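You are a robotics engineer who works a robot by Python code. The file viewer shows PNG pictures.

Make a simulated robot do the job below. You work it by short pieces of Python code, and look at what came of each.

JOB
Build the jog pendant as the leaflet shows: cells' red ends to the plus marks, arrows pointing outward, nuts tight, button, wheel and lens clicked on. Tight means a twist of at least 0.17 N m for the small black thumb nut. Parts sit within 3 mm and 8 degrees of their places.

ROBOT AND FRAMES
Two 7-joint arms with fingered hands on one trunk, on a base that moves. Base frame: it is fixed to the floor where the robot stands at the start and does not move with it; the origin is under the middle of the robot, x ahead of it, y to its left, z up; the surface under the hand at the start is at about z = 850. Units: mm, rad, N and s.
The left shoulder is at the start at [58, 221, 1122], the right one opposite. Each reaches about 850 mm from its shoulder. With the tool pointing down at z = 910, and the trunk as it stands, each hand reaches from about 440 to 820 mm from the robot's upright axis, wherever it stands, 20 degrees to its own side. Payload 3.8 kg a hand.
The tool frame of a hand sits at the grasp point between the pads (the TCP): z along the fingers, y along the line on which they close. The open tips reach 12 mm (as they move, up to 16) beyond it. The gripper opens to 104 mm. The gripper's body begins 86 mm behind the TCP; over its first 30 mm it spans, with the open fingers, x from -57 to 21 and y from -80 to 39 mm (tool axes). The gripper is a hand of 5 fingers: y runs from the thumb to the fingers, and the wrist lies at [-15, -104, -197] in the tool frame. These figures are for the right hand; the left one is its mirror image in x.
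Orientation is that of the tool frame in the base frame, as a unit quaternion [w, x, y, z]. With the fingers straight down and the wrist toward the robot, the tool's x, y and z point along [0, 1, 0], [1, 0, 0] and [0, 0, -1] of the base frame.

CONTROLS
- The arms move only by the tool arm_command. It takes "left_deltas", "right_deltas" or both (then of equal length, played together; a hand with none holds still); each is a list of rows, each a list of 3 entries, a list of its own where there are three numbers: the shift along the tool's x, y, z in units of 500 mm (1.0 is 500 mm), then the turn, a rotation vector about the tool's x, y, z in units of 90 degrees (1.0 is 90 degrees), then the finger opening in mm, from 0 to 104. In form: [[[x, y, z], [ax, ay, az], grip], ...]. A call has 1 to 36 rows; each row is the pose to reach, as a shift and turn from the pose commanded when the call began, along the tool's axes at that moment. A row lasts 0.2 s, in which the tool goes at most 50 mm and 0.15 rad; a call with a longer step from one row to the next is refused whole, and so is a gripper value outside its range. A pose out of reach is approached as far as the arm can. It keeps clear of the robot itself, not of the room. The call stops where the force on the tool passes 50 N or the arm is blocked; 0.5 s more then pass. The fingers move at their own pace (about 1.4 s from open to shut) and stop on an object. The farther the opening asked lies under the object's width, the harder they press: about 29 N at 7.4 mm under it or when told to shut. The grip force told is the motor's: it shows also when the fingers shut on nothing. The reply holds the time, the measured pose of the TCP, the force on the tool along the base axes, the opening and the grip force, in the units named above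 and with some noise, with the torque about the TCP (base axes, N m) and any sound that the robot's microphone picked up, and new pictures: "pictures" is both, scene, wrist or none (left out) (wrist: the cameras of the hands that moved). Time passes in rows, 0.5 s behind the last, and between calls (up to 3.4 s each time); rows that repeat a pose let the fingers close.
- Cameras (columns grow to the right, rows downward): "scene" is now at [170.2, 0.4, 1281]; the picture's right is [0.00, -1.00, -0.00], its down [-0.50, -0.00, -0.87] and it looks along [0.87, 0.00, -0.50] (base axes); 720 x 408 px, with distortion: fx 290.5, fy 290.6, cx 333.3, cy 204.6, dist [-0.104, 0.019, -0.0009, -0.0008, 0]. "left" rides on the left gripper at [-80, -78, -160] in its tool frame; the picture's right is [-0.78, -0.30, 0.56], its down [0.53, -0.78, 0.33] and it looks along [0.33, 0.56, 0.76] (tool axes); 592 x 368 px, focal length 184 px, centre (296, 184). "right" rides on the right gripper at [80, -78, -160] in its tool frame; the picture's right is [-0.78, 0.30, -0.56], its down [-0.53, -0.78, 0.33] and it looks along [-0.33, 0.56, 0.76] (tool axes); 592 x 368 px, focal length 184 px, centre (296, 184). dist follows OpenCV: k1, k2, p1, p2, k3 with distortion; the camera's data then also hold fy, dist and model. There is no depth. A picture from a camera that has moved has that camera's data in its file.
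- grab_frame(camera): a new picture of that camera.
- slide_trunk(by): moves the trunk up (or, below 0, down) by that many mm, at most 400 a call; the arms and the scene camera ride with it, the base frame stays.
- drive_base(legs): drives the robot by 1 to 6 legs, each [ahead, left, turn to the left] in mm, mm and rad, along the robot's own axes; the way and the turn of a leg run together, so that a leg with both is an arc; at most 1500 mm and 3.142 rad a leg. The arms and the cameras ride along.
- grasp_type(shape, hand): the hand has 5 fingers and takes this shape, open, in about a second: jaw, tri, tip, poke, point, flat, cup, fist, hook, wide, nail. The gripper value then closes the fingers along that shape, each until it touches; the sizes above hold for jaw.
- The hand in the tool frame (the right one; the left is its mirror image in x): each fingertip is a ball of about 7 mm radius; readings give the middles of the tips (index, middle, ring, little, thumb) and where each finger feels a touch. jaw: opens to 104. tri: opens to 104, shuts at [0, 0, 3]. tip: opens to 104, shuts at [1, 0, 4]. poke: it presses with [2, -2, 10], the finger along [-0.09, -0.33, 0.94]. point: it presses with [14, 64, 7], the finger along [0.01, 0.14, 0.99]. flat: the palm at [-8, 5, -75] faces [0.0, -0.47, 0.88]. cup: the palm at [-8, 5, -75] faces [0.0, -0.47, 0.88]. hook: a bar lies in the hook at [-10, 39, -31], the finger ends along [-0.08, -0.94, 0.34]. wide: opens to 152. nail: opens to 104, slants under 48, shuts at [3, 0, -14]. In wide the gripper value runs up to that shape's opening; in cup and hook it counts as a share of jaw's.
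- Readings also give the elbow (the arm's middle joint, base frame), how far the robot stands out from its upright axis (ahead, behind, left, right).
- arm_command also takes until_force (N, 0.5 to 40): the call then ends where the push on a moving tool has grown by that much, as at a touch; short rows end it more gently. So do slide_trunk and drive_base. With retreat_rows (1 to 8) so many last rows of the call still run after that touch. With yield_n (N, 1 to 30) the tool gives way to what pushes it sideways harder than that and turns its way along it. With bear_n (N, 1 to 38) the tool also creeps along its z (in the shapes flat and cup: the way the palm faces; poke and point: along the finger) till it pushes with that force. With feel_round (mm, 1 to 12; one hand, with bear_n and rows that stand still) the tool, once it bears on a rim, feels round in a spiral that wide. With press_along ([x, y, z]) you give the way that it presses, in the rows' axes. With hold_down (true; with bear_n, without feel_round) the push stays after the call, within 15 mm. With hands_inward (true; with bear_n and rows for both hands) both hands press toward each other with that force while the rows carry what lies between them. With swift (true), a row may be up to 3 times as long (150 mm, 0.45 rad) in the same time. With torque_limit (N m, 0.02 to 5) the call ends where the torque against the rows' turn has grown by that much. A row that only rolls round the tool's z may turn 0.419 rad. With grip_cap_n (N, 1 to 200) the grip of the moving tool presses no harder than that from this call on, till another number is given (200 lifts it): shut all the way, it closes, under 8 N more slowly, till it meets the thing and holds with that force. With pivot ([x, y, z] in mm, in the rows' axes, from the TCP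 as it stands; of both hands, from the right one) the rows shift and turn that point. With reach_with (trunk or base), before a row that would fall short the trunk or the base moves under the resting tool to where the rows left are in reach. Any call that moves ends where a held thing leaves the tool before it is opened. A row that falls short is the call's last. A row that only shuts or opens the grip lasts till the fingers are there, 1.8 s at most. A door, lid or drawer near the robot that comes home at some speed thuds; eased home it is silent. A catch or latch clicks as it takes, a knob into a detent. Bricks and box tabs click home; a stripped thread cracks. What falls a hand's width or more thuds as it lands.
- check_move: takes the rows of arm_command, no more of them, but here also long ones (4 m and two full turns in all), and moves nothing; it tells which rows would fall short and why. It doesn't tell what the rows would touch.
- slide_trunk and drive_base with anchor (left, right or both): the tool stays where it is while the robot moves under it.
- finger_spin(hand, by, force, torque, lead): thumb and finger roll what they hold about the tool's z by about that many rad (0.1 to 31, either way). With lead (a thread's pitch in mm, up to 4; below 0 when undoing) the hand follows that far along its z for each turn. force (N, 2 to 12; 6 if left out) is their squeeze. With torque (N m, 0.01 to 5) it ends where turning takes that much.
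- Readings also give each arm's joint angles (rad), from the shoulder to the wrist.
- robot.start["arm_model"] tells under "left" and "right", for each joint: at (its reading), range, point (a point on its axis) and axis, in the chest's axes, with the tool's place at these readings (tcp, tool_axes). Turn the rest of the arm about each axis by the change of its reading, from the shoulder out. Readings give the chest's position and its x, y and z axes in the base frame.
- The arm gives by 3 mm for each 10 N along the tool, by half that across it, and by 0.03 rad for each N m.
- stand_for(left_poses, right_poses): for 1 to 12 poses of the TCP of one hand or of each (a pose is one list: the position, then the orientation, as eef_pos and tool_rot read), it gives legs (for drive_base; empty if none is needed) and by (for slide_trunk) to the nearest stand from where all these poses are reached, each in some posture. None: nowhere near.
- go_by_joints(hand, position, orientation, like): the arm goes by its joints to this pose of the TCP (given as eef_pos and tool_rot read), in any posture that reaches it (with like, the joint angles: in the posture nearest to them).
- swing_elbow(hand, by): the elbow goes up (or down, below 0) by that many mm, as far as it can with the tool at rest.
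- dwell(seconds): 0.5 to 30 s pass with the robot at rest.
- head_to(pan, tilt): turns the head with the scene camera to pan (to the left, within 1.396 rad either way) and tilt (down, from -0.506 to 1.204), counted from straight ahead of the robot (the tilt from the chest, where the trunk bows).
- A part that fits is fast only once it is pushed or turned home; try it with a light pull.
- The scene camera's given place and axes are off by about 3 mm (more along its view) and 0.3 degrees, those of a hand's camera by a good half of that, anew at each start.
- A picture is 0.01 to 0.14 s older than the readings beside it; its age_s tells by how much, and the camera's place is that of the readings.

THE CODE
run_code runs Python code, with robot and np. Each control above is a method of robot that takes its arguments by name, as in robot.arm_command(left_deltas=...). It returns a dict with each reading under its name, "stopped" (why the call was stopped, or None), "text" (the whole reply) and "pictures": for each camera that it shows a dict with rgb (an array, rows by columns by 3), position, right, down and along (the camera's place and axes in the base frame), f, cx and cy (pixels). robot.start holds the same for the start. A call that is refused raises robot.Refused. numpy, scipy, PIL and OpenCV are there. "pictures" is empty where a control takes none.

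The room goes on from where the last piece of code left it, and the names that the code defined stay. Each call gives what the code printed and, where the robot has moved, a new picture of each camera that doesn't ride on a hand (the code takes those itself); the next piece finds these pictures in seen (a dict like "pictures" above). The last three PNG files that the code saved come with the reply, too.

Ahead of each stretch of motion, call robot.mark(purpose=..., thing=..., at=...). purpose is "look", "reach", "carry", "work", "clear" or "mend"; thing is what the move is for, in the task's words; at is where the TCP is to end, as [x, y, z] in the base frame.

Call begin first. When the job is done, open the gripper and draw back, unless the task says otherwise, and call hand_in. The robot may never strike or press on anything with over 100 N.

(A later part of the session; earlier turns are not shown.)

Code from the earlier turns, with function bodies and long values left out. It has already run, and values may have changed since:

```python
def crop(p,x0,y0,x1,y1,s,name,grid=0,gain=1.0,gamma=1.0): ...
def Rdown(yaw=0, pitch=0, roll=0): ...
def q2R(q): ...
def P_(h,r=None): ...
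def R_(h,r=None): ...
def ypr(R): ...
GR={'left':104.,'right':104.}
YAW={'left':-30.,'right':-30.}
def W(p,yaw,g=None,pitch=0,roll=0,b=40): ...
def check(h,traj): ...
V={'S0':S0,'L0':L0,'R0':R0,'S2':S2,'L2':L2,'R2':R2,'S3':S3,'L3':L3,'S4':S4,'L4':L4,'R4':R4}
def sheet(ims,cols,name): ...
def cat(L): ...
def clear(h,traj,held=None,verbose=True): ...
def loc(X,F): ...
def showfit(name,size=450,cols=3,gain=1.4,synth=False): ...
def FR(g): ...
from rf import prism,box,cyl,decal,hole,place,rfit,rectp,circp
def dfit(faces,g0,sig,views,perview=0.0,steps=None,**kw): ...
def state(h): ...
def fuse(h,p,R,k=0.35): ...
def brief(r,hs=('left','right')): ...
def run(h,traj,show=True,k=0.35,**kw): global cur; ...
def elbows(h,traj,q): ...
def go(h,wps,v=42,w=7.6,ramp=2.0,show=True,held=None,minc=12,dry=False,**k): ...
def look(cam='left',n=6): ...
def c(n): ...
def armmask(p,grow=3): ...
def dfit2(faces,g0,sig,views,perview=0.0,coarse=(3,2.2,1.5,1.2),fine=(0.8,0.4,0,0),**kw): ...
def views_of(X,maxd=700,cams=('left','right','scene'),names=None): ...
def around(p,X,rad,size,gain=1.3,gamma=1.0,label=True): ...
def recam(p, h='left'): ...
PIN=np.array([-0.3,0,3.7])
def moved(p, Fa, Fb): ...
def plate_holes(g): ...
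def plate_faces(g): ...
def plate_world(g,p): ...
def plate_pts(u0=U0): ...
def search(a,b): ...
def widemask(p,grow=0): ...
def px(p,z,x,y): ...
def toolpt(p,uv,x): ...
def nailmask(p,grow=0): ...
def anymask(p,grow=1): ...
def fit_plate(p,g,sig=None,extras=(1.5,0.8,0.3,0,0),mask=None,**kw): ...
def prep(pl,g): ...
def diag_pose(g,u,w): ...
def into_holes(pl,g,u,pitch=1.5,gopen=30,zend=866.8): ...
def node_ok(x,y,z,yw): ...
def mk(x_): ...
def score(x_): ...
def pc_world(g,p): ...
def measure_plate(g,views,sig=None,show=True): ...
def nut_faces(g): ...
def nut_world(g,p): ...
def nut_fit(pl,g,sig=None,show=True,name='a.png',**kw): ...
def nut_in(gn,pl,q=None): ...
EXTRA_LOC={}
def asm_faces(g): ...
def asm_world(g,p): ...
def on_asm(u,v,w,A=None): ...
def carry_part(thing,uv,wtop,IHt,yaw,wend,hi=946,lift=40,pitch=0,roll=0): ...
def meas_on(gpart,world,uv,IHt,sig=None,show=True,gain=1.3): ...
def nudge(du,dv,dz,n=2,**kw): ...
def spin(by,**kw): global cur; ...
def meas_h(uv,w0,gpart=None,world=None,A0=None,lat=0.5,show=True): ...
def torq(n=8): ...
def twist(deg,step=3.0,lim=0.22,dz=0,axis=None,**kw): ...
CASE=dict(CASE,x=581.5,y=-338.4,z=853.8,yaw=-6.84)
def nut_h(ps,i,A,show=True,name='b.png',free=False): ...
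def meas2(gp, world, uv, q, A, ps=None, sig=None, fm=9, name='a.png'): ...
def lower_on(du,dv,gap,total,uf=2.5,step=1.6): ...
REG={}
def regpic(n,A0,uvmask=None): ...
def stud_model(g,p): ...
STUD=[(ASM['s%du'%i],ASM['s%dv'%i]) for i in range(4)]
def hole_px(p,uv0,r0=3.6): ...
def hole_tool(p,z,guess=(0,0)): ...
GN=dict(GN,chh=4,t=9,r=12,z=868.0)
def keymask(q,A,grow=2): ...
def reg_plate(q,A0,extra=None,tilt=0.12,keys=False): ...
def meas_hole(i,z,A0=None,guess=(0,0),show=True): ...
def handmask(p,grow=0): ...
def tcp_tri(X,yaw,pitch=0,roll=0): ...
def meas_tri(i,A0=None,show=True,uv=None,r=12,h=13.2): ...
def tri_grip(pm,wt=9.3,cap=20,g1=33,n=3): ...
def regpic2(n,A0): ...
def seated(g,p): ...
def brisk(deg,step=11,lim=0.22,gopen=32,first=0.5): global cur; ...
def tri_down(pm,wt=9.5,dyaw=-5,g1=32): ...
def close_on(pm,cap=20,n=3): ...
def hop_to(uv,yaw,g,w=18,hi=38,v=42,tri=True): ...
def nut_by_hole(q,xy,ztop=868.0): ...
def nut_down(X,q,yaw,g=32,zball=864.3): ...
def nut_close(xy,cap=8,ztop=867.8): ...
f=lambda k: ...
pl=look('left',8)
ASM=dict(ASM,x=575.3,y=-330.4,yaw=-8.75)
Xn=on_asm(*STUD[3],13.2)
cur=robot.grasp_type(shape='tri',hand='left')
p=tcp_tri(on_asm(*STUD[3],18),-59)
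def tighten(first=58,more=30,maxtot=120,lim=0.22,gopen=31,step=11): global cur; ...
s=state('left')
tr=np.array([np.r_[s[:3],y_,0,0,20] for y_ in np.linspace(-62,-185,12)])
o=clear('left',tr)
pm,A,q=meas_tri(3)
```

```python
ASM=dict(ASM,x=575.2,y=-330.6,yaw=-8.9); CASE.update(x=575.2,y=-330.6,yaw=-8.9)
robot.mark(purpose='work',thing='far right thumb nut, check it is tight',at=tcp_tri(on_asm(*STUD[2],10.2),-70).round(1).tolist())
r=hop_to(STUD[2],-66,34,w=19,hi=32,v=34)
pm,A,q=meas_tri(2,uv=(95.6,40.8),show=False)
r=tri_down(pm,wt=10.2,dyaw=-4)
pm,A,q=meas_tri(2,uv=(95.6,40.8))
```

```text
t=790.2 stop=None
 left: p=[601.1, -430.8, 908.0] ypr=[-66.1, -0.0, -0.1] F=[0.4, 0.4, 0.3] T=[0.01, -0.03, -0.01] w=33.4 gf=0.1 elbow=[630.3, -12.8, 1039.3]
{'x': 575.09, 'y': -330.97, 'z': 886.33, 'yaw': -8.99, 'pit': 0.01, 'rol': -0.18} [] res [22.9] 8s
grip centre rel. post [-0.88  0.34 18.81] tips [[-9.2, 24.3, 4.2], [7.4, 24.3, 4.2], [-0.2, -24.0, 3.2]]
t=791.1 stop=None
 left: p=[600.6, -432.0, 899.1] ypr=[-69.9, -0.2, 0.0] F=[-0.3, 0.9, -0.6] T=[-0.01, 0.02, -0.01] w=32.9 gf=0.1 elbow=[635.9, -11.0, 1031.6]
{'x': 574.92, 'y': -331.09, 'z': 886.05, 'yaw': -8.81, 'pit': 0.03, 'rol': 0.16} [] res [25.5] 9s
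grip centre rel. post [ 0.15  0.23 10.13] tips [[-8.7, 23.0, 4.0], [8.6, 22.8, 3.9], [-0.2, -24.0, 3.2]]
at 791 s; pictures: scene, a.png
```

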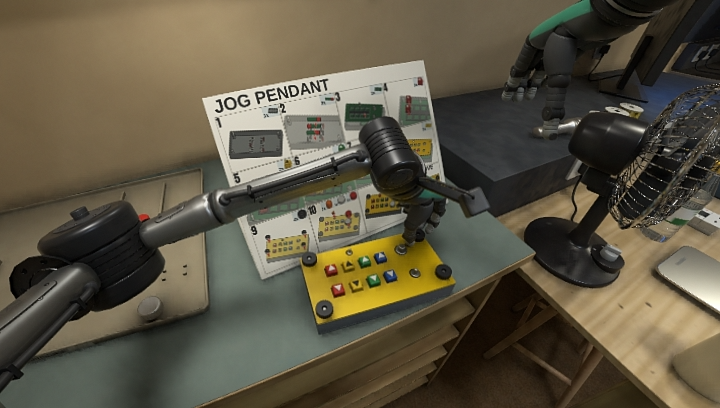

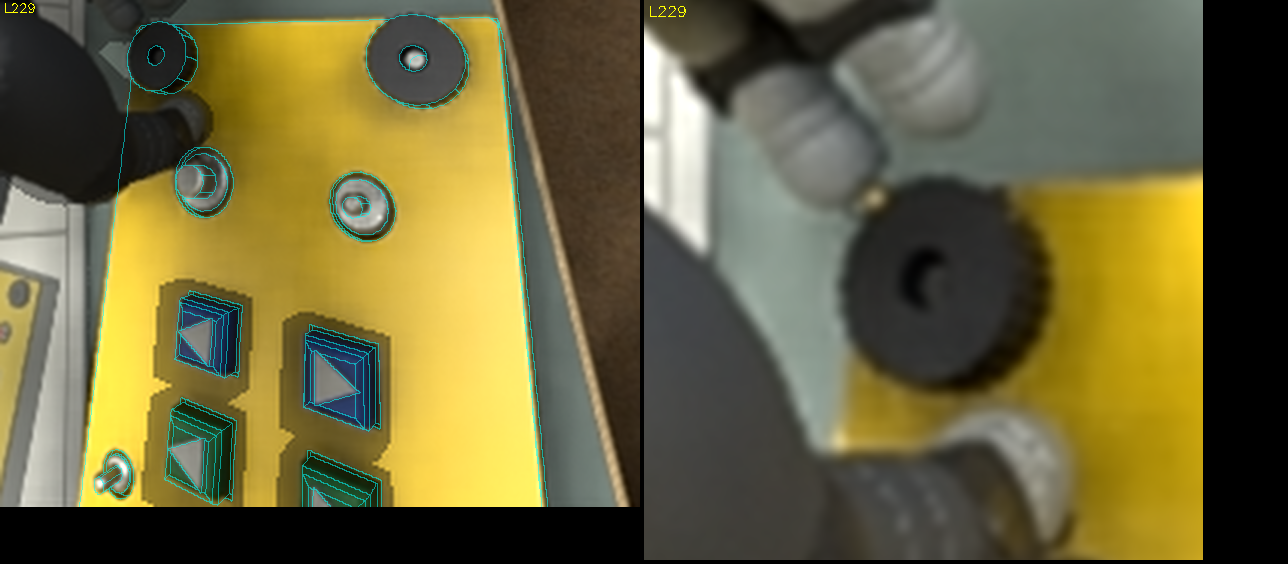

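```python
r=close_on(pm*0,cap=20,n=4)
tighten(first=52,maxtot=55)
pm,A,q=meas_tri(2,uv=(95.6,40.8))
```

```text
t=793.5 stop=None
 left: p=[600.8, -431.6, 899.2] ypr=[-69.9, -0.2, -0.1] F=[2.9, -0.1, 0.5] T=[-0.01, -0.04, 0.0] w=15.6 gf=18.7 elbow=[631.0, -9.7, 1031.2]
 EXTRA: left_mean force: [0.66, -0.31, 0.13] | left_touch: [[-8.0, 10.1, 2.7], [5.2, 10.1, 3.5], -, -, [-0.2, -11.9, 3.2]] | right_mean force: [0.18, -0.07, -0.18]
tips [[-8.7, 14.2, 3.5], [7.1, 12.0, 3.5], [-1.2, -16.2, 2.6]]
limit 0.22
t=795.6 stop=None
 left: p=[599.1, -434.9, 902.0] ypr=[-121.8, 0.4, 0.2] F=[2.5, -7.5, -0.5] T=[0.0, -0.06, 0.11] w=8.0 gf=19.8 elbow=[627.0, -31.9, 1037.2]
 EXTRA: left_touch: [[-10.3, 12.9, 5.6], -, -, -, -]
tips [[-9.8, 16.1, 5.6], [9.4, 3.9, 1.1], [8.2, -1.8, -2.6]]
turned 51.9
t=797.7 stop=None
 left: p=[600.7, -434.4, 901.9] ypr=[-121.8, 0.4, 0.3] F=[-0.2, 0.3, -0.3] T=[0.0, 0.0, -0.03] w=30.9 gf=0.1 elbow=[627.0, -31.9, 1037.2]
 EXTRA: left_mean force: [0.25, -3.17, 0.33] | right_mean force: [0.01, -0.2, -0.04]
{'x': 573.42, 'y': -330.39, 'z': 886.99, 'yaw': -8.82, 'pit': 0.08, 'rol': -0.03} [] res [50.7] 18s
grip centre rel. post [ 2.81  1.97 11.59] tips [[-8.0, 23.1, 4.1], [9.4, 22.2, 3.7], [-0.3, -24.6, 3.1]]
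at 798 s; pictures: scene, a.png
```

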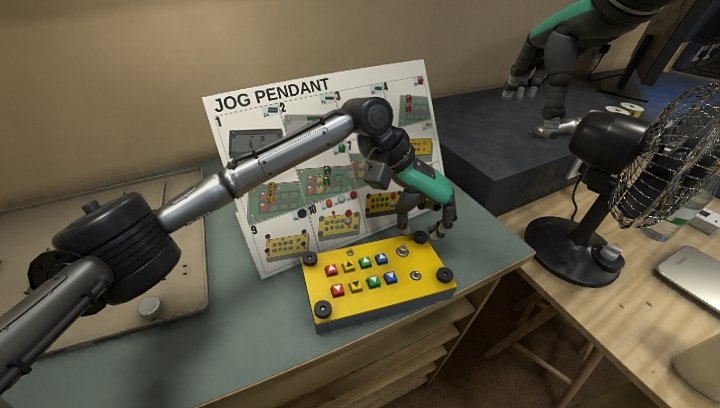

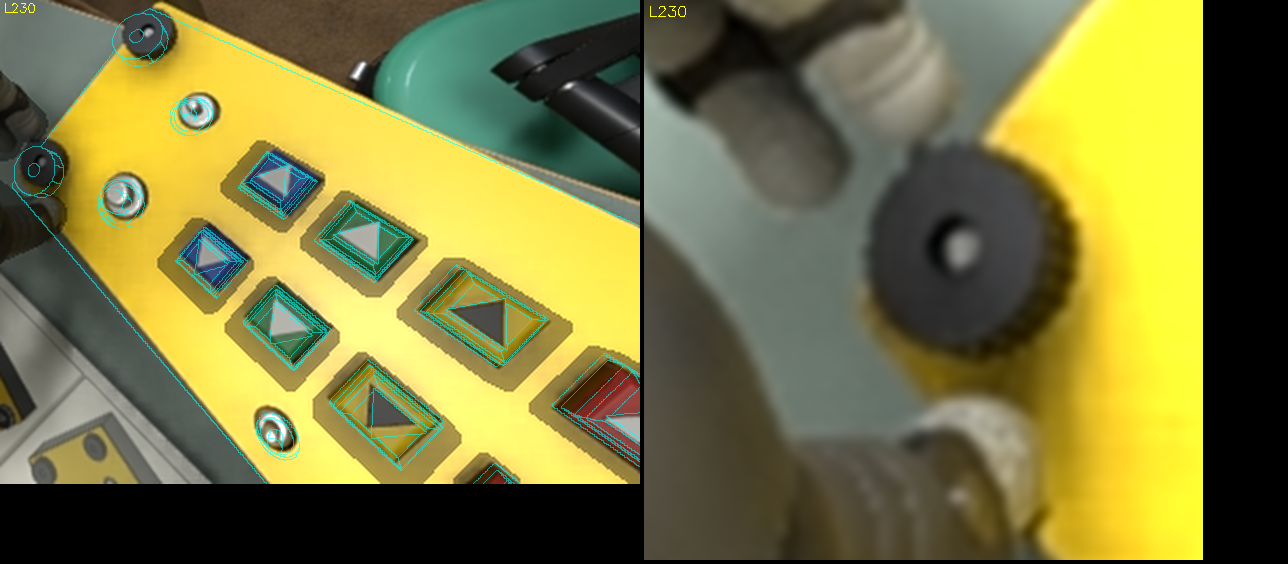

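```python
ps=look('scene',10); pl=look('left',8); q=recam(pl)
A=dfit2(asm_world,dict(ASM,x=572,y=-331.5,yaw=-10.5),dict(x=4,y=4,z=0.3,yaw=2),[ps,q],perview=1.0,masks={ps['name']:armmask(ps),q['name']:handmask(pl,2)},steps=dict(yaw=.2),ss=4,coarse=(4,3,2,1.2))
showfit('a.png',750,2,1.2)
print([on_asm(u,v,0,A).round(0) for u,v in [(-110,-60),(-110,60),(110,60),(110,-60)]],[on_asm(*s_,13,A).round(1) for s_ in STUD],P_('left'))
print('nut in tool',q['Rt'].T@(on_asm(*STUD[2],13,A)-q['tcp']))
tr=np.array([np.r_[on_asm(*STUD[2],13.3,A),y_,0,0,20] for y_ in np.arange(-20,-131,-10)]); print(elbows('left',tr,cur['left_joint angles']).round(2))
for n in ('L203','L204','L205','L228','L229','L230','L206','L207','L208','L226','L227'): print(n,ypr(q2R(V[n]['read']['left_tool_rot']))[0].round(0),V[n]['read']['left_joint angles'],V[n]['read']['chest position'])
```

```text
{'x': 572.11, 'y': -329.66, 'z': 886.57, 'yaw': -10.86} [-0.12  0.07  0.73  0.11 -0.05  0.16] res [20.9, 24.6] 40s
offs {'S231': [0.31, 0.59, 0.75], 'L232': [-0.3, -0.47, -1.12]}
[array([ 534., -210.,  887.]), array([ 652., -233.,  887.]), array([ 610., -449.,  887.]), array([ 492., -426.,  887.])] [array([ 545. , -226.9,  899.6]), array([ 635.2, -244.3,  899.6]), array([ 594.3, -431.5,  899.6]), array([ 513.9, -416.1,  899.6])] [ 600.7 -434.4  901.9]
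nut in tool [-6.77  1.1   2.42]
[[ 600.88  -74.17 1033.68    1.41    0.05   -1.31    1.57    0.57   -1.78    1.47]
 [ 610.5   -58.63 1033.66    1.41    0.11   -1.31    1.62    0.6    -1.67    1.34]
 [ 618.5   -43.75 1033.75    1.41    0.17   -1.31    1.67    0.65   -1.57    1.19]
 [ 624.87  -30.24 1034.      1.4     0.22   -1.3     1.69    0.71   -1.46    1.02]
 [ 629.68  -18.85 1034.54    1.4     0.26   -1.29    1.7     0.79   -1.35    0.84]
 [ 633.08  -10.31 1035.45    1.4     0.29   -1.28    1.68    0.89   -1.26    0.64]
 [ 635.13   -5.24 1036.56    1.4     0.31   -1.27    1.65    1.01   -1.19    0.42]
 [ 635.78   -4.17 1037.54    1.41    0.32   -1.25    1.6     1.14   -1.14    0.18]
 [ 634.96   -7.26 1038.11    1.41    0.31   -1.24    1.54    1.28   -1.14   -0.07]
 [ 632.62  -14.52 1038.63    1.41    0.28   -1.22    1.46    1.41   -1.16   -0.32]
 [ 628.78  -25.6  1039.97    1.41    0.24   -1.2     1.36    1.53   -1.22   -0.56]
 [ 623.41  -40.   1043.06    1.43    0.19   -1.18    1.25    1.62   -1.3    -0.78]]
L203 -53.0 [1.419, 0.264, -1.312, 1.724, 0.703, -1.389, 0.984] [221.9, -88.8, 1129.2]
L204 -58.0 [1.414, 0.267, -1.302, 1.688, 0.784, -1.354, 0.869] [221.8, -88.6, 1129.2]
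L205 -105.0 [1.41, 0.295, -1.225, 1.487, 1.351, -1.141, -0.199] [221.9, -88.8, 1128.9]
L228 -66.0 [1.396, 0.283, -1.251, 1.682, 0.852, -1.314, 0.696] [221.1, -89.2, 1130.2]
L229 -70.0 [1.381, 0.29, -1.253, 1.667, 0.88, -1.267, 0.614] [221.0, -89.3, 1130.2]
L230 -122.0 [1.403, 0.218, -1.162, 1.321, 1.527, -1.25, -0.618] [221.0, -88.9, 1128.7]
L206 -106.0 [1.236, 0.965, -1.101, 2.316, 1.422, -1.15, -0.047] [222.1, -89.2, 1129.0]
L207 -110.0 [1.211, 0.965, -1.11, 2.288, 1.457, -1.136, -0.161] [221.9, -88.8, 1129.0]
L208 -156.0 [1.264, 0.738, -1.115, 1.967, 1.85, -1.475, -1.033] [221.1, -89.6, 1130.7]
L226 -62.0 [1.326, 0.206, -1.29, 1.864, 0.691, -1.487, 0.953] [221.0, -89.3, 1130.4]
L227 -115.0 [1.346, 0.276, -1.213, 1.665, 1.335, -1.196, -0.204] [221.2, -89.4, 1129.6]
at 798 s; pictures: a.png
```

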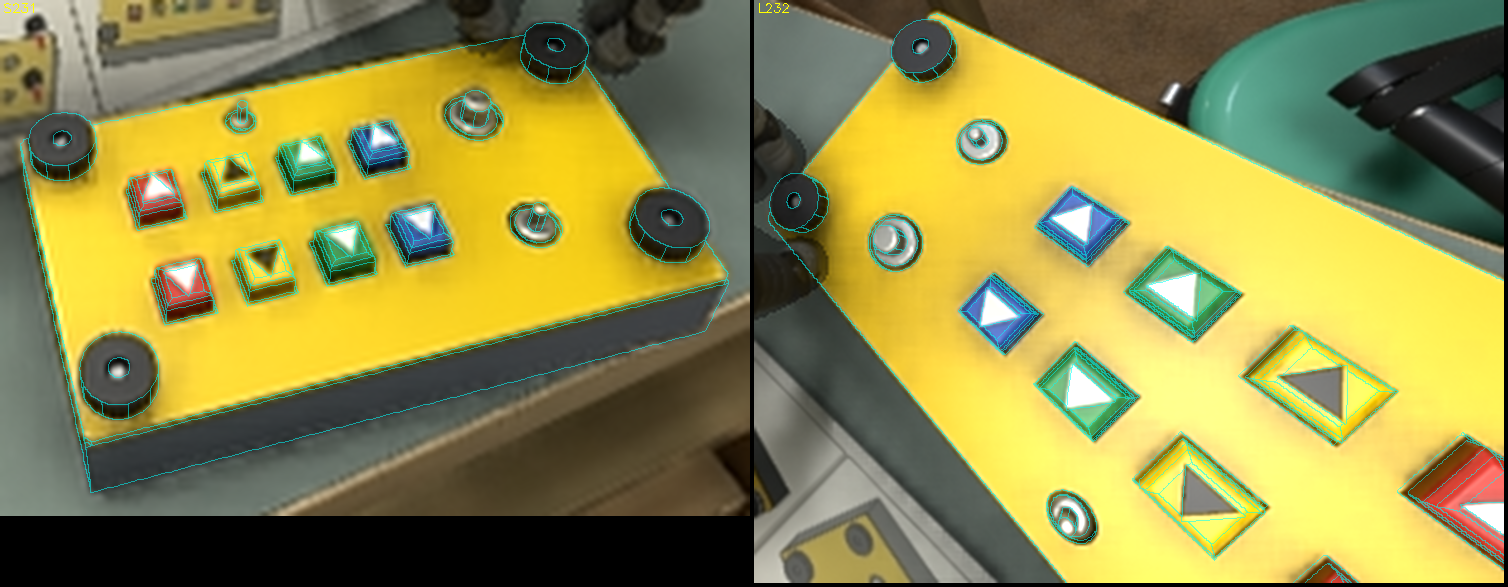

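```python
ASM=dict(ASM,x=572.1,y=-329.7,yaw=-10.86); CASE.update(x=572.1,y=-329.7,yaw=-10.86)
tr=np.array([np.r_[on_asm(*STUD[2],13.3),y_,0,0,20] for y_ in np.arange(-125,-181,-8)]); print(check('left',tr)); o=clear('left',tr); print(elbows('left',tr,cur['left_joint angles']).round(2))
assert o[:,:2].min()>15
pm,A,q=meas_tri(2,uv=(95.6,40.8),show=False)
robot.mark(purpose='mend',thing='far right thumb nut, grip it anew',at=tcp_tri(on_asm(*STUD[2],9.7),-125).round(1).tolist())
r=tri_down(pm,wt=9.7,dyaw=-3,g1=31)
pm,A,q=meas_tri(2,uv=(95.6,40.8))
```

```text
every row is in reach
min clear: leaf-hand, leaf-arm, backwall, leftwall, table, [ikerr max], held: leaf, wall, table [ 44.  54. 342. 346.  39.   0.] ikmax 0.0 argmin [6 6 6 2 0 0] n 7 elbow end [ 565. -133. 1086.]
[[ 624.54  -33.42 1037.17    1.4     0.21   -1.16    1.31    1.55   -1.28   -0.67]
 [ 619.87  -45.8  1040.83    1.42    0.16   -1.15    1.22    1.62   -1.34   -0.85]
 [ 613.94  -59.88 1046.01    1.43    0.11   -1.15    1.11    1.67   -1.42   -1.02]
 [ 606.43  -75.48 1052.85    1.46    0.05   -1.15    1.      1.71   -1.5    -1.18]
 [ 596.79  -92.55 1061.47    1.49   -0.02   -1.15    0.88    1.74   -1.59   -1.34]
 [ 584.   -111.33 1072.1     1.52   -0.09   -1.16    0.73    1.75   -1.67   -1.51]
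 [ 565.39 -133.19 1085.79    1.57   -0.19   -1.17    0.55    1.76   -1.76   -1.7 ]]
{'x': 571.86, 'y': -329.61, 'z': 885.8, 'yaw': -10.85, 'pit': -0.12, 'rol': -0.06} [] res [20.6] 21s
grip centre rel. post [ 1.75  7.11 12.46] tips [[-8.0, 23.1, 4.1], [9.4, 22.2, 3.7], [-0.3, -24.6, 3.1]]
t=798.7 stop=None
 left: p=[593.4, -428.9, 898.4] ypr=[-124.9, -0.4, -0.2] F=[0.6, -0.2, 0.3] T=[0.0, 0.01, 0.0] w=30.9 gf=0.0 elbow=[626.1, -29.7, 1037.0]
{'x': 571.57, 'y': -331.25, 'z': 886.94, 'yaw': -10.75, 'pit': -0.19, 'rol': -0.06} [] res [21.3] 21s
grip centre rel. post [-2.72 -0.71  8.48] tips [[-8.5, 21.9, 4.5], [9.4, 22.2, 3.7], [-0.3, -24.6, 3.1]]
at 799 s; pictures: scene, a.png
```

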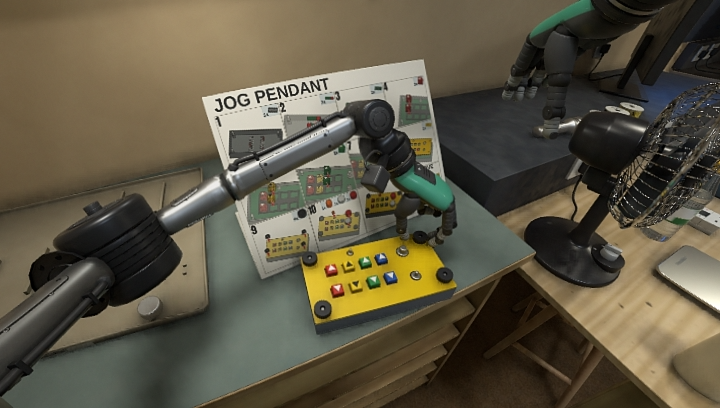

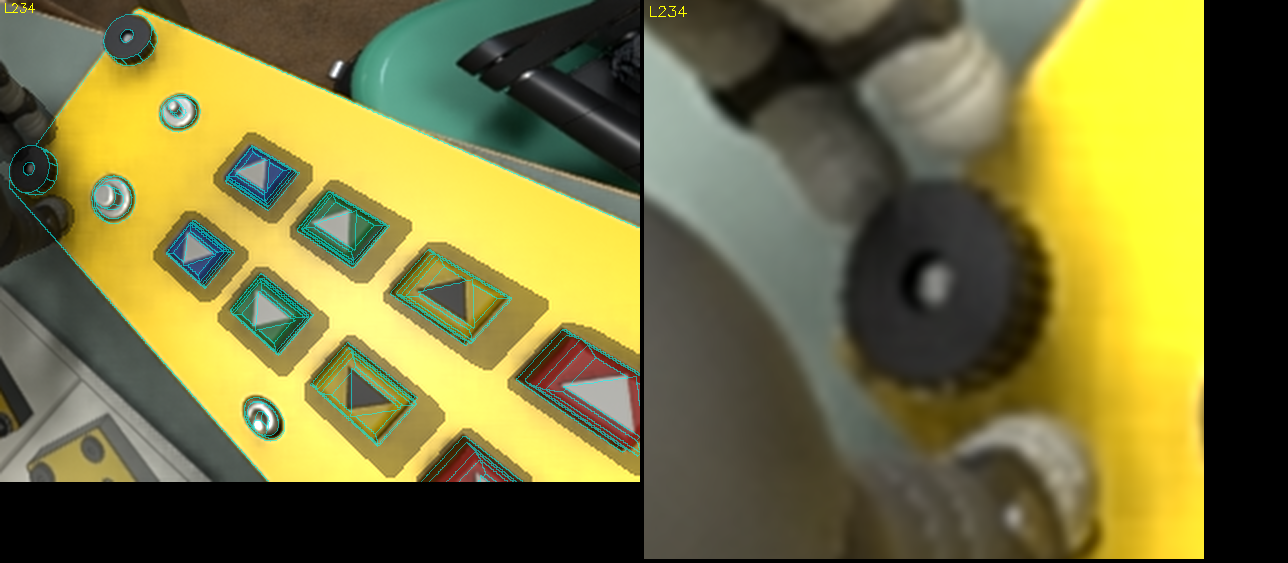

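```python
r=nudge(2.0,0.6,1.0,n=1)
pm,A,q=meas_tri(2,uv=(95.6,40.8))
print('nut in tool',(q['Rt'].T@(on_asm(95.6,40.8,13.3,A)-q['tcp'])).round(2))
```

```text
t=799.3 stop=None
 left: p=[593.5, -431.1, 899.4] ypr=[-124.9, -0.4, -0.2] F=[-0.8, 0.0, -0.7] T=[0.0, 0.01, 0.01] w=30.9 gf=0.0 elbow=[626.8, -33.1, 1037.4]
{'x': 571.54, 'y': -330.35, 'z': 886.94, 'yaw': -10.82, 'pit': -0.1, 'rol': -0.06} [] res [19.6] 20s
grip centre rel. post [-0.36  0.54  9.03] tips [[-8.5, 21.9, 4.5], [9.4, 22.2, 3.7], [-0.3, -24.6, 3.1]]
nut in tool [-0.36  0.61 -0.68]
at 799 s; pictures: scene, a.png
```

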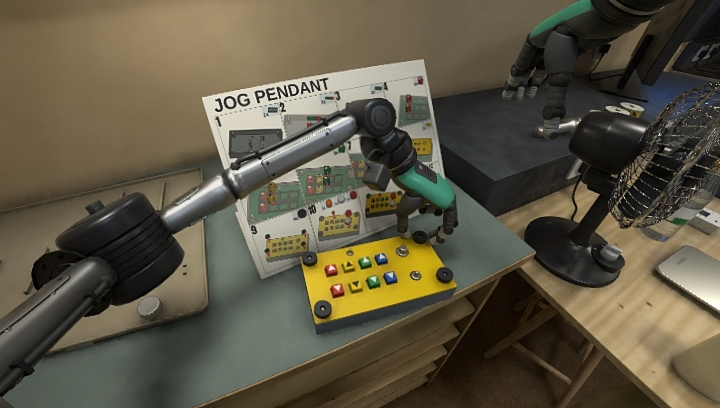

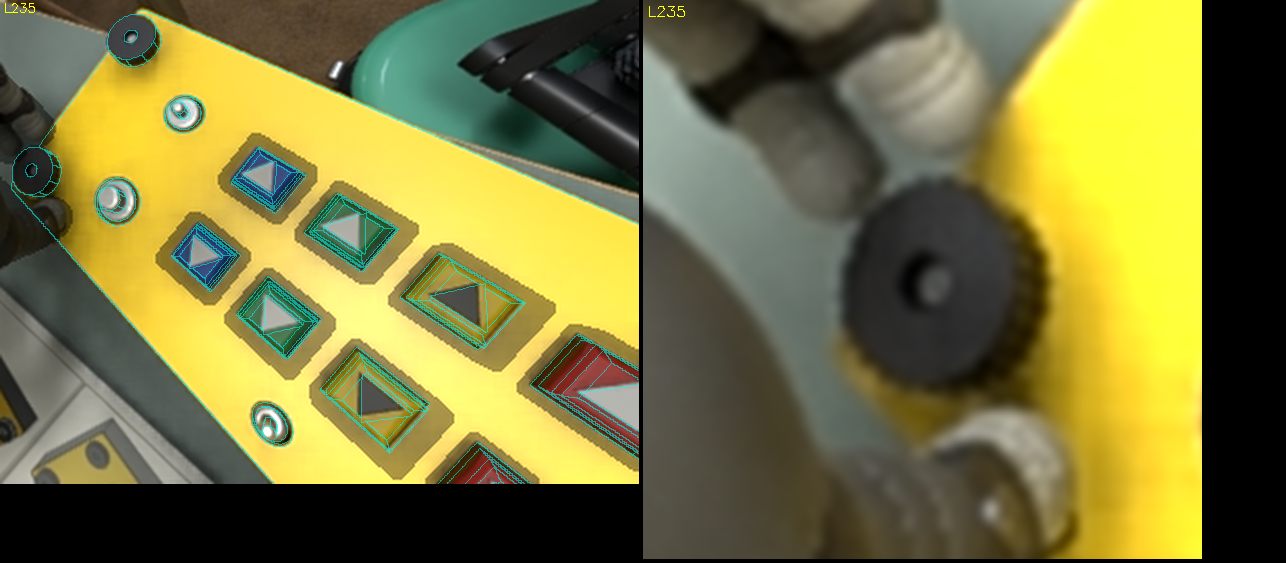

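```python
robot.mark(purpose='work',thing='far right thumb nut, check it is tight',at=P_('left').round(1).tolist())
s=state('left'); e=s.copy(); e[:3]+=Rdown(*s[3:6])@np.array([-0.7,0,-0.5]); e[6]=0
r=run('left',np.array([e]*4),grip_cap_n=20,k=0.15); tp=np.array(r['left_fingertips']); print(tp[[0,1,4]])
if abs(tp[0,1]-tp[1,1])<1.8 and np.hypot(*r['left_mean force'][:2])<2.5:
    tighten(first=50,maxtot=50,lim=0.2)
    pm,A,q=meas_tri(2,uv=(95.6,40.8))
```

```text
t=801.0 stop=None
 left: p=[594.3, -430.5, 900.6] ypr=[-124.9, -0.4, -0.2] F=[-0.2, 0.8, 0.0] T=[-0.01, 0.02, -0.02] w=16.1 gf=20.4 elbow=[626.8, -31.1, 1040.3]
 EXTRA: left_mean force: [0.17, 0.82, 0.08] | left_touch: [[-7.4, 10.3, 4.2], [8.1, 11.4, 4.4], -, -, [0.1, -11.0, 1.2]] | right_mean force: [0.12, -0.21, 0.13]
[[ -9.2  14.9   3.4]
 [  9.5  15.1   3.9]
 [  0.  -16.4   2.6]]
limit 0.2
t=803.0 stop=stopped in row 6 (left hand): the torque grew by the amount asked; the commanded pose is now the measured one
 left: p=[593.3, -430.1, 900.2] ypr=[-171.1, 0.5, -0.2] F=[-3.2, 3.6, 0.0] T=[0.02, 0.02, 0.26] w=15.8 gf=20.3 elbow=[576.9, -126.8, 1084.2]
 EXTRA: left_touch: [[-6.9, 10.4, 2.7], [6.9, 11.1, 3.6], -, -, [-3.5, -11.9, 1.2]] | stopped in row 6 (left hand): the torque grew by the amount asked; the commanded pose is now the measured one
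tips [[-9.0, 14.1, 3.3], [8.9, 14.3, 2.9], [-7.1, -14.9, 1.8]]
turned 46.2
t=804.9 stop=None
 left: p=[592.7, -430.8, 900.4] ypr=[-171.1, 0.4, -0.3] F=[-0.9, 0.5, -0.2] T=[-0.01, -0.02, 0.0] w=32.9 gf=0.1 elbow=[576.4, -125.7, 1086.8]
 EXTRA: left_mean force: [0.04, 1.57, 0.07] | right_mean force: [-0.12, 0.08, -0.07]
{'x': 571.1, 'y': -328.75, 'z': 887.28, 'yaw': -11.21, 'pit': -0.06, 'rol': -0.72} [] res [26.4] 23s
grip centre rel. post [-0.06 -0.09  9.9 ] tips [[-9.2, 21.2, 4.3], [7.8, 22.8, 3.1], [-1.0, -23.4, 3.4]]
at 805 s; pictures: scene, a.png
```

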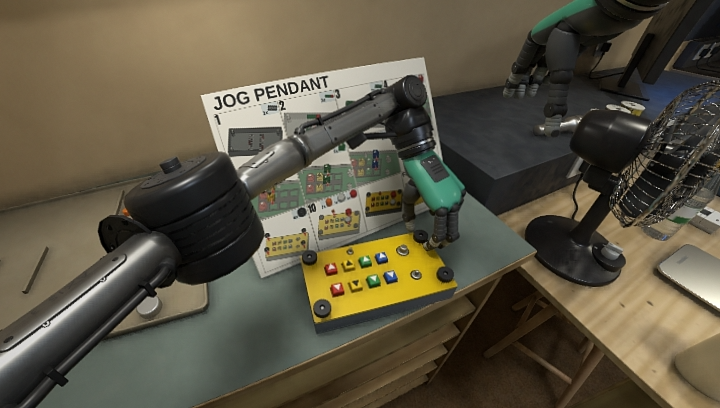

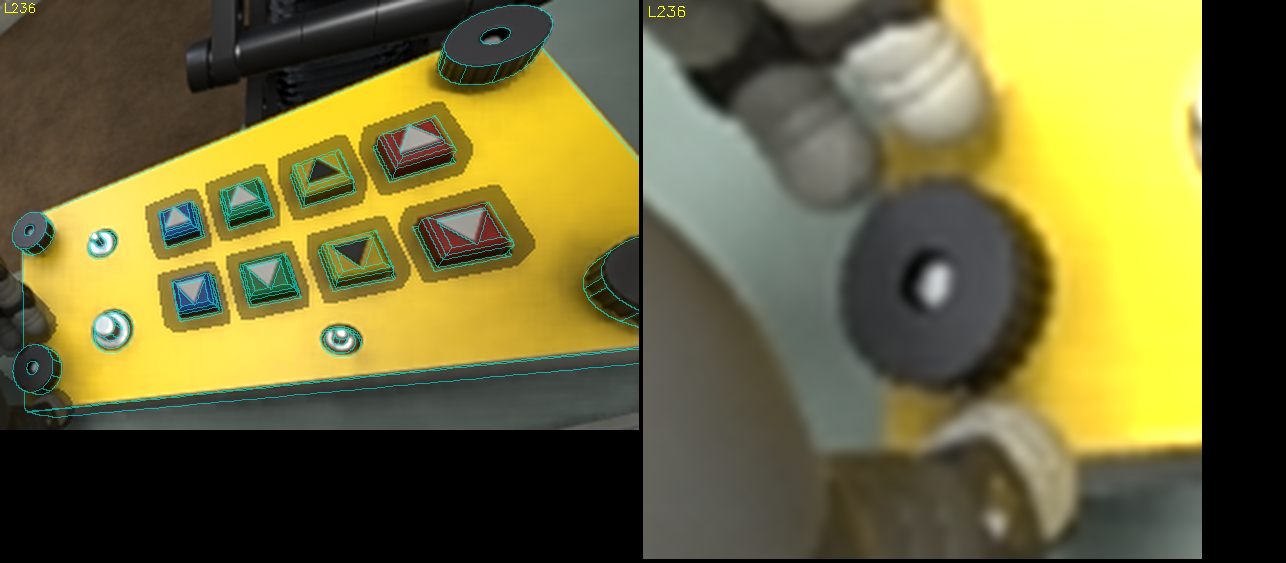

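```python
ASM=dict(ASM,x=571.6,y=-329.3,yaw=-11.0); CASE.update(x=571.6,y=-329.3,yaw=-11.0)
s=state('left'); X=on_asm(*STUD[1],13.3)
tr=[s+(np.r_[X,-171,0,0,30]-s)*k for k in np.linspace(0,1,8)]+[np.r_[X,y_,0,0,30] for y_ in np.arange(-160,21,10)]; tr=np.array(tr)
E=elbows('left',tr,cur['left_joint angles']); o=clear('left',tr,verbose=False); print(np.c_[tr[8:,3],E[8:].round(2),o[8:,:2].round(0)])
```

```text
[[-160.    653.11   91.57 1045.97    1.38    0.65   -1.16    1.59    1.92   -1.61   -1.33    3.     13.  ]
 [-150.    651.42  109.99 1045.1     1.36    0.72   -1.15    1.67    1.9    -1.51   -1.17    7.     17.  ]
 [-140.    648.93  127.91 1045.42    1.34    0.78   -1.15    1.75    1.86   -1.4    -1.02   14.     23.  ]
 [-130.    645.87  144.69 1047.      1.33    0.83   -1.14    1.83    1.81   -1.3    -0.84   23.     33.  ]
 [-120.    642.57  159.67 1049.7     1.32    0.89   -1.15    1.9     1.73   -1.21   -0.65   27.     44.  ]
 [-110.    639.43  172.19 1053.12    1.32    0.93   -1.16    1.98    1.63   -1.13   -0.44   22.     57.  ]
 [-100.    636.84  181.52 1056.43    1.33    0.97   -1.18    2.05    1.51   -1.08   -0.2    17.     73.  ]
 [ -90.    635.17  187.13 1058.72    1.33    0.99   -1.2     2.12    1.36   -1.06    0.05   12.     89.  ]
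 [ -80.    634.72  188.53 1059.27    1.33    1.     -1.21    2.18    1.21   -1.08    0.31   10.    105.  ]
 [ -70.    635.67  185.43 1057.96    1.33    0.99   -1.22    2.23    1.07   -1.14    0.56    8.    120.  ]
 [ -60.    637.94  177.78 1055.14    1.33    0.96   -1.23    2.26    0.95   -1.24    0.79    4.    135.  ]
 [ -50.    641.11  165.81 1051.36    1.34    0.91   -1.24    2.28    0.85   -1.36    0.99    5.    144.  ]
 [ -40.    644.53  150.09 1047.05    1.34    0.86   -1.26    2.28    0.77   -1.5     1.18    6.    151.  ]
 [ -30.    647.44  131.57 1042.51    1.34    0.79   -1.27    2.27    0.72   -1.64    1.35   10.    153.  ]
 [ -20.    649.17  111.42 1037.83    1.34    0.72   -1.28    2.25    0.69   -1.78    1.51   12.    152.  ]
 [ -10.    649.3    90.81 1032.87    1.34    0.65   -1.28    2.2     0.68   -1.91    1.66   15.    146.  ]
 [   0.    651.75   71.79 1040.32    1.39    0.59   -1.33    2.15    0.72   -2.01    1.84   18.    142.  ]
 [  10.    659.74   54.67 1082.15    1.58    0.55   -1.5     2.09    0.9    -2.      2.1    17.    141.  ]
 [  20.    660.3    37.15 1110.86    1.7     0.5    -1.61    2.02    1.06   -2.      2.32   17.    140.  ]]
at 805 s; pictures: none, as the robot has not moved
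```

```python
robot.mark(purpose='reach',thing='far left thumb nut',at=tcp_tri(on_asm(*STUD[1],10.4),-98).round(1).tolist())
s=state('left'); p=tcp_tri(on_asm(*STUD[1],20),-95); zt=ASM['z']+38+3.6
wp=[W([s[0],s[1],zt-6],s[3],None,s[4],s[5],b=8),W([600,-335,zt+6],-125,31,b=60),W([p[0]-2,p[1],zt-4],-91,31,b=9),W(p,-95,31)]
r=go('left',wp,v=40)
pm,A,q=meas_tri(1,show=False)
r=tri_down(pm,wt=10.4,dyaw=-3,g1=31)
pm,A,q=meas_tri(1)
print('nut in tool',(q['Rt'].T@(on_asm(*STUD[1],13.3,A)-q['tcp'])).round(2))
```

```text
clear leaf-hand,leaf-arm,back,left [ 19.  58. 342. 232.] held [] elbow zmin 1060.0 end [ 638.  185. 1067.] rows 14 
t=808.2 stop=None
 left: p=[636.3, -244.0, 910.9] ypr=[-95.2, -0.0, 0.0] F=[-0.3, 0.3, -0.8] T=[0.0, 0.01, 0.0] w=32.9 gf=0.0 elbow=[643.9, 184.9, 1072.6]
{'x': 572.07, 'y': -328.32, 'z': 886.55, 'yaw': -11.03, 'pit': 0.06, 'rol': 0.08} [] res [22.7] 9s
grip centre rel. post [ 0.81  0.51 20.17] tips [[-9.2, 21.2, 4.3], [7.8, 22.8, 3.1], [-1.0, -23.4, 3.4]]
t=809.1 stop=None
 left: p=[635.4, -243.4, 900.9] ypr=[-98.4, -0.0, 0.1] F=[-0.7, 0.1, 0.1] T=[-0.01, 0.04, 0.01] w=32.9 gf=0.0 elbow=[639.4, 184.6, 1068.8]
{'x': 571.72, 'y': -328.75, 'z': 886.84, 'yaw': -11.13, 'pit': -0.09, 'rol': 0.03} [] res [19.8] 9s
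grip centre rel. post [-0.77 -0.11 10.45] tips [[-9.2, 21.2, 4.3], [7.8, 22.8, 3.1], [-1.0, -23.4, 3.4]]
nut in tool [0.08 0.87 0.75]
at 809 s; pictures: scene, a.png
```

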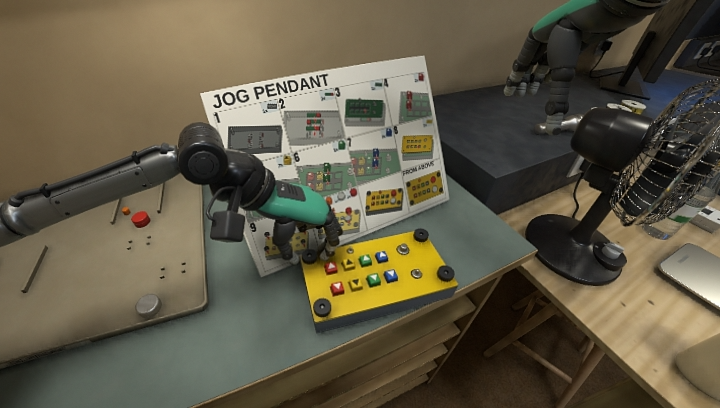

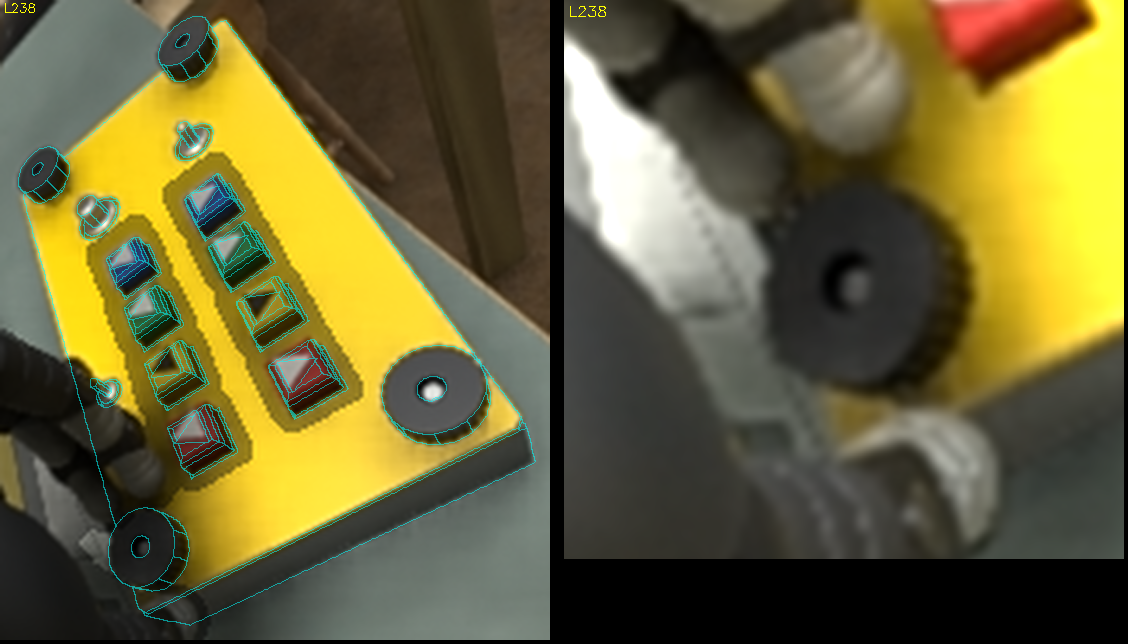

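```python
robot.mark(purpose='work',thing='far left thumb nut, tighten it',at=P_('left').round(1).tolist())
s=state('left'); e=s.copy(); e[6]=0
r=run('left',np.array([e]*4),grip_cap_n=20,k=0.15); tp=np.array(r['left_fingertips']); print(tp[[0,1,4]])
if abs(tp[0,1]-tp[1,1])<1.9 and np.hypot(*r['left_mean force'][:2])<2.5:
    tighten(first=54,maxtot=54,lim=0.21,gopen=27)
    pm,A,q=meas_tri(1)
```

```text
t=810.7 stop=None
 left: p=[635.8, -243.2, 900.9] ypr=[-98.4, -0.0, 0.1] F=[0.7, 0.5, -0.7] T=[0.0, -0.01, -0.02] w=20.2 gf=14.3 elbow=[639.4, 184.6, 1068.8]
 EXTRA: left_mean force: [0.13, 0.15, 0.01] | left_touch: [[-6.8, 12.1, 4.2], [6.3, 10.7, 3.6], -, -, [-1.9, -12.3, 2.1]] | right_mean force: [-0.12, -0.04, 0.09]
[[ -7.9  15.7   3.5]
 [  9.   14.8   3.4]
 [ -0.2 -17.    1.8]]
limit 0.21
t=812.5 stop=stopped in row 6 (left hand): the torque grew by the amount asked; the commanded pose is now the measured one
 left: p=[635.9, -246.4, 900.8] ypr=[-146.8, 0.0, 0.2] F=[2.3, 0.4, 0.4] T=[0.03, 0.03, 0.21] w=18.3 gf=19.2 elbow=[653.9, 119.0, 1056.3]
 EXTRA: left_touch: [[-7.2, 12.1, 3.8], [5.9, 10.4, 4.0], -, -, [-4.7, -10.9, 1.4]] | stopped in row 6 (left hand): the torque grew by the amount asked; the commanded pose is now the measured one
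tips [[-7.9, 15.7, 3.5], [9.3, 12.8, 2.6], [-5.8, -16.8, 2.0]]
turned 48.4
t=813.8 stop=None
 left: p=[635.3, -243.7, 901.1] ypr=[-147.0, 0.0, 0.2] F=[-0.8, -0.3, -0.2] T=[0.03, -0.03, -0.03] w=26.3 gf=0.1 elbow=[650.5, 114.8, 1055.2]
 EXTRA: left_mean force: [0.82, -0.08, -0.37] | right_mean force: [0.0, 0.35, -0.12]
{'x': 570.95, 'y': -328.5, 'z': 887.07, 'yaw': -11.27, 'pit': -0.02, 'rol': -0.08} [] res [22.0] 6s
grip centre rel. post [ 0.1   0.87 10.46] tips [[-7.4, 20.4, 4.1], [8.9, 18.8, 3.7], [-3.2, -20.8, 3.5]]
at 814 s; pictures: scene, a.png
```

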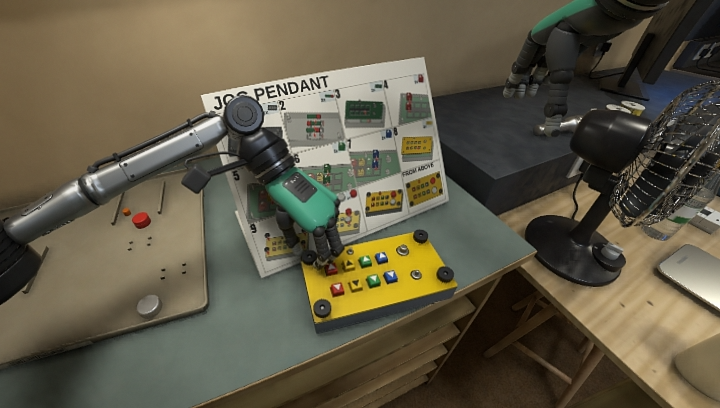

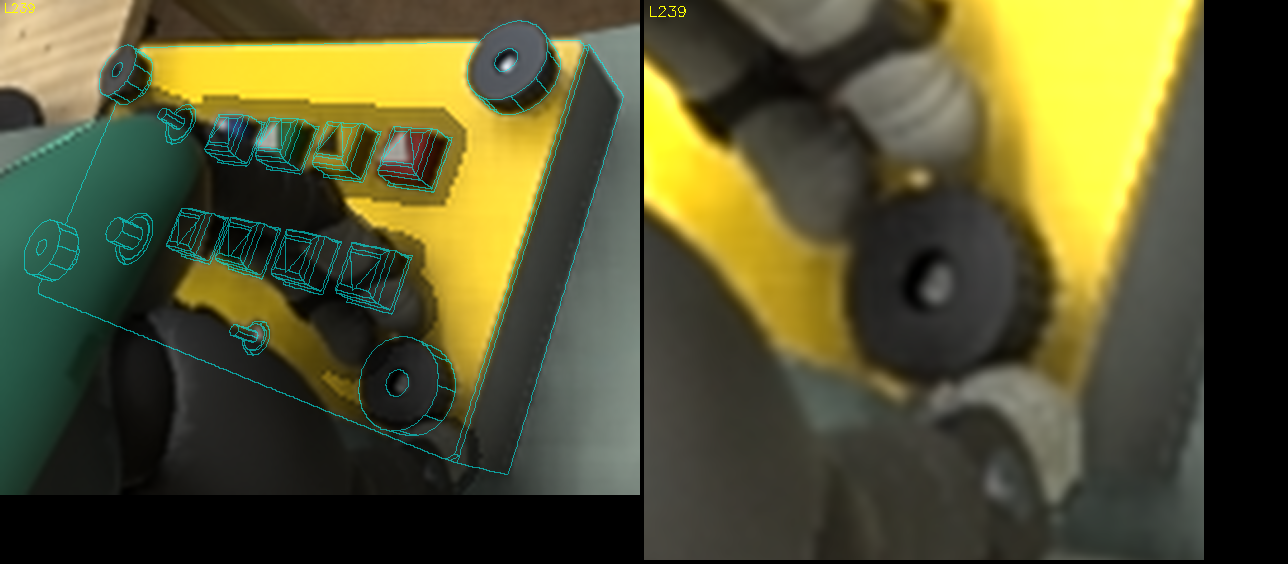

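```python
ASM=dict(ASM,x=571.3,y=-328.7,yaw=-11.2); CASE.update(x=571.3,y=-328.7,yaw=-11.2)
P0={'b':(900,31,866),'l':(948,65,864),'w':(678,14,866)}
ims=[]; GOOD={}
for k,X in P0.items():
    out=[]; seen_t=set()
    for s_,n,uv in views_of(X,maxd=620):
        p=c(n); t=V[n]['read']['time_s'] if 'read' in V[n] else n
        if (t,n[0]) in seen_t or n[0]=='R': continue
        try:
            if n[0]=='L' and 'read' in V[n] and anymask(p,8)[int(uv[1]),int(uv[0])]: continue
        except Exception: continue
        if not(25<uv[0]<p['rgb'].shape[1]-25 and 25<uv[1]<p['rgb'].shape[0]-25): continue
        d=p['position']-X; seen_t.add((t,n[0])); out.append((n,round(s_,2),round(np.degrees(np.arctan2(d[2],np.hypot(*d[:2])))),round(np.degrees(np.arctan2(d[1],d[0])))))
    sel=[]
    for o in out:
        if all(abs(o[2]-s_[2])>6 or abs(o[3]-s_[3])>20 for s_ in sel): sel.append(o)
    GOOD[k]=sel[:8]; print(k,sel[:8])
    row_=[around(c(o[0]),X,30 if k!='l' else 18,185,1.5) for o in sel[:8]]; ims+=row_+[np.zeros_like(row_[0])]*(8-len(row_))
sheet(ims,8,'a.png')
crop(c('L187'),270,270,370,368,9,'b.png',gain=1.1)
crop(c('L171'),330,20,500,150,7,'c.png',gain=1.0)
```

```text
b [('L129', np.float64(1.85), 72, 74), ('L209', np.float64(1.82), 73, 14), ('L158', np.float64(1.15), 67, 175), ('L180', np.float64(1.04), 49, -98), ('L122', np.float64(1.03), 50, 176), ('L107', np.float64(0.97), 52, -144), ('L4', np.float64(0.64), 68, -145), ('L89', np.float64(0.58), 25, 131)]
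l [('L211', np.float64(1.41), 82, -86), ('L129', np.float64(1.32), 77, 151), ('L158', np.float64(0.97), 56, -169), ('L180', np.float64(0.85), 41, -112), ('L107', np.float64(0.84), 42, -145), ('L4', np.float64(0.57), 59, -145), ('L91', np.float64(0.56), 22, 140), ('L29', np.float64(0.54), 26, -151)]
w [('L122', np.float64(1.62), 63, 18), ('L98', np.float64(1.45), 54, 22), ('L29', np.float64(1.09), 54, -102), ('L3', np.float64(0.93), 77, -49), ('S124', np.float64(0.68), 47, -152), ('L0', np.float64(0.43), 57, 160)]
at 814 s; pictures: a.png, b.png, c.png
```

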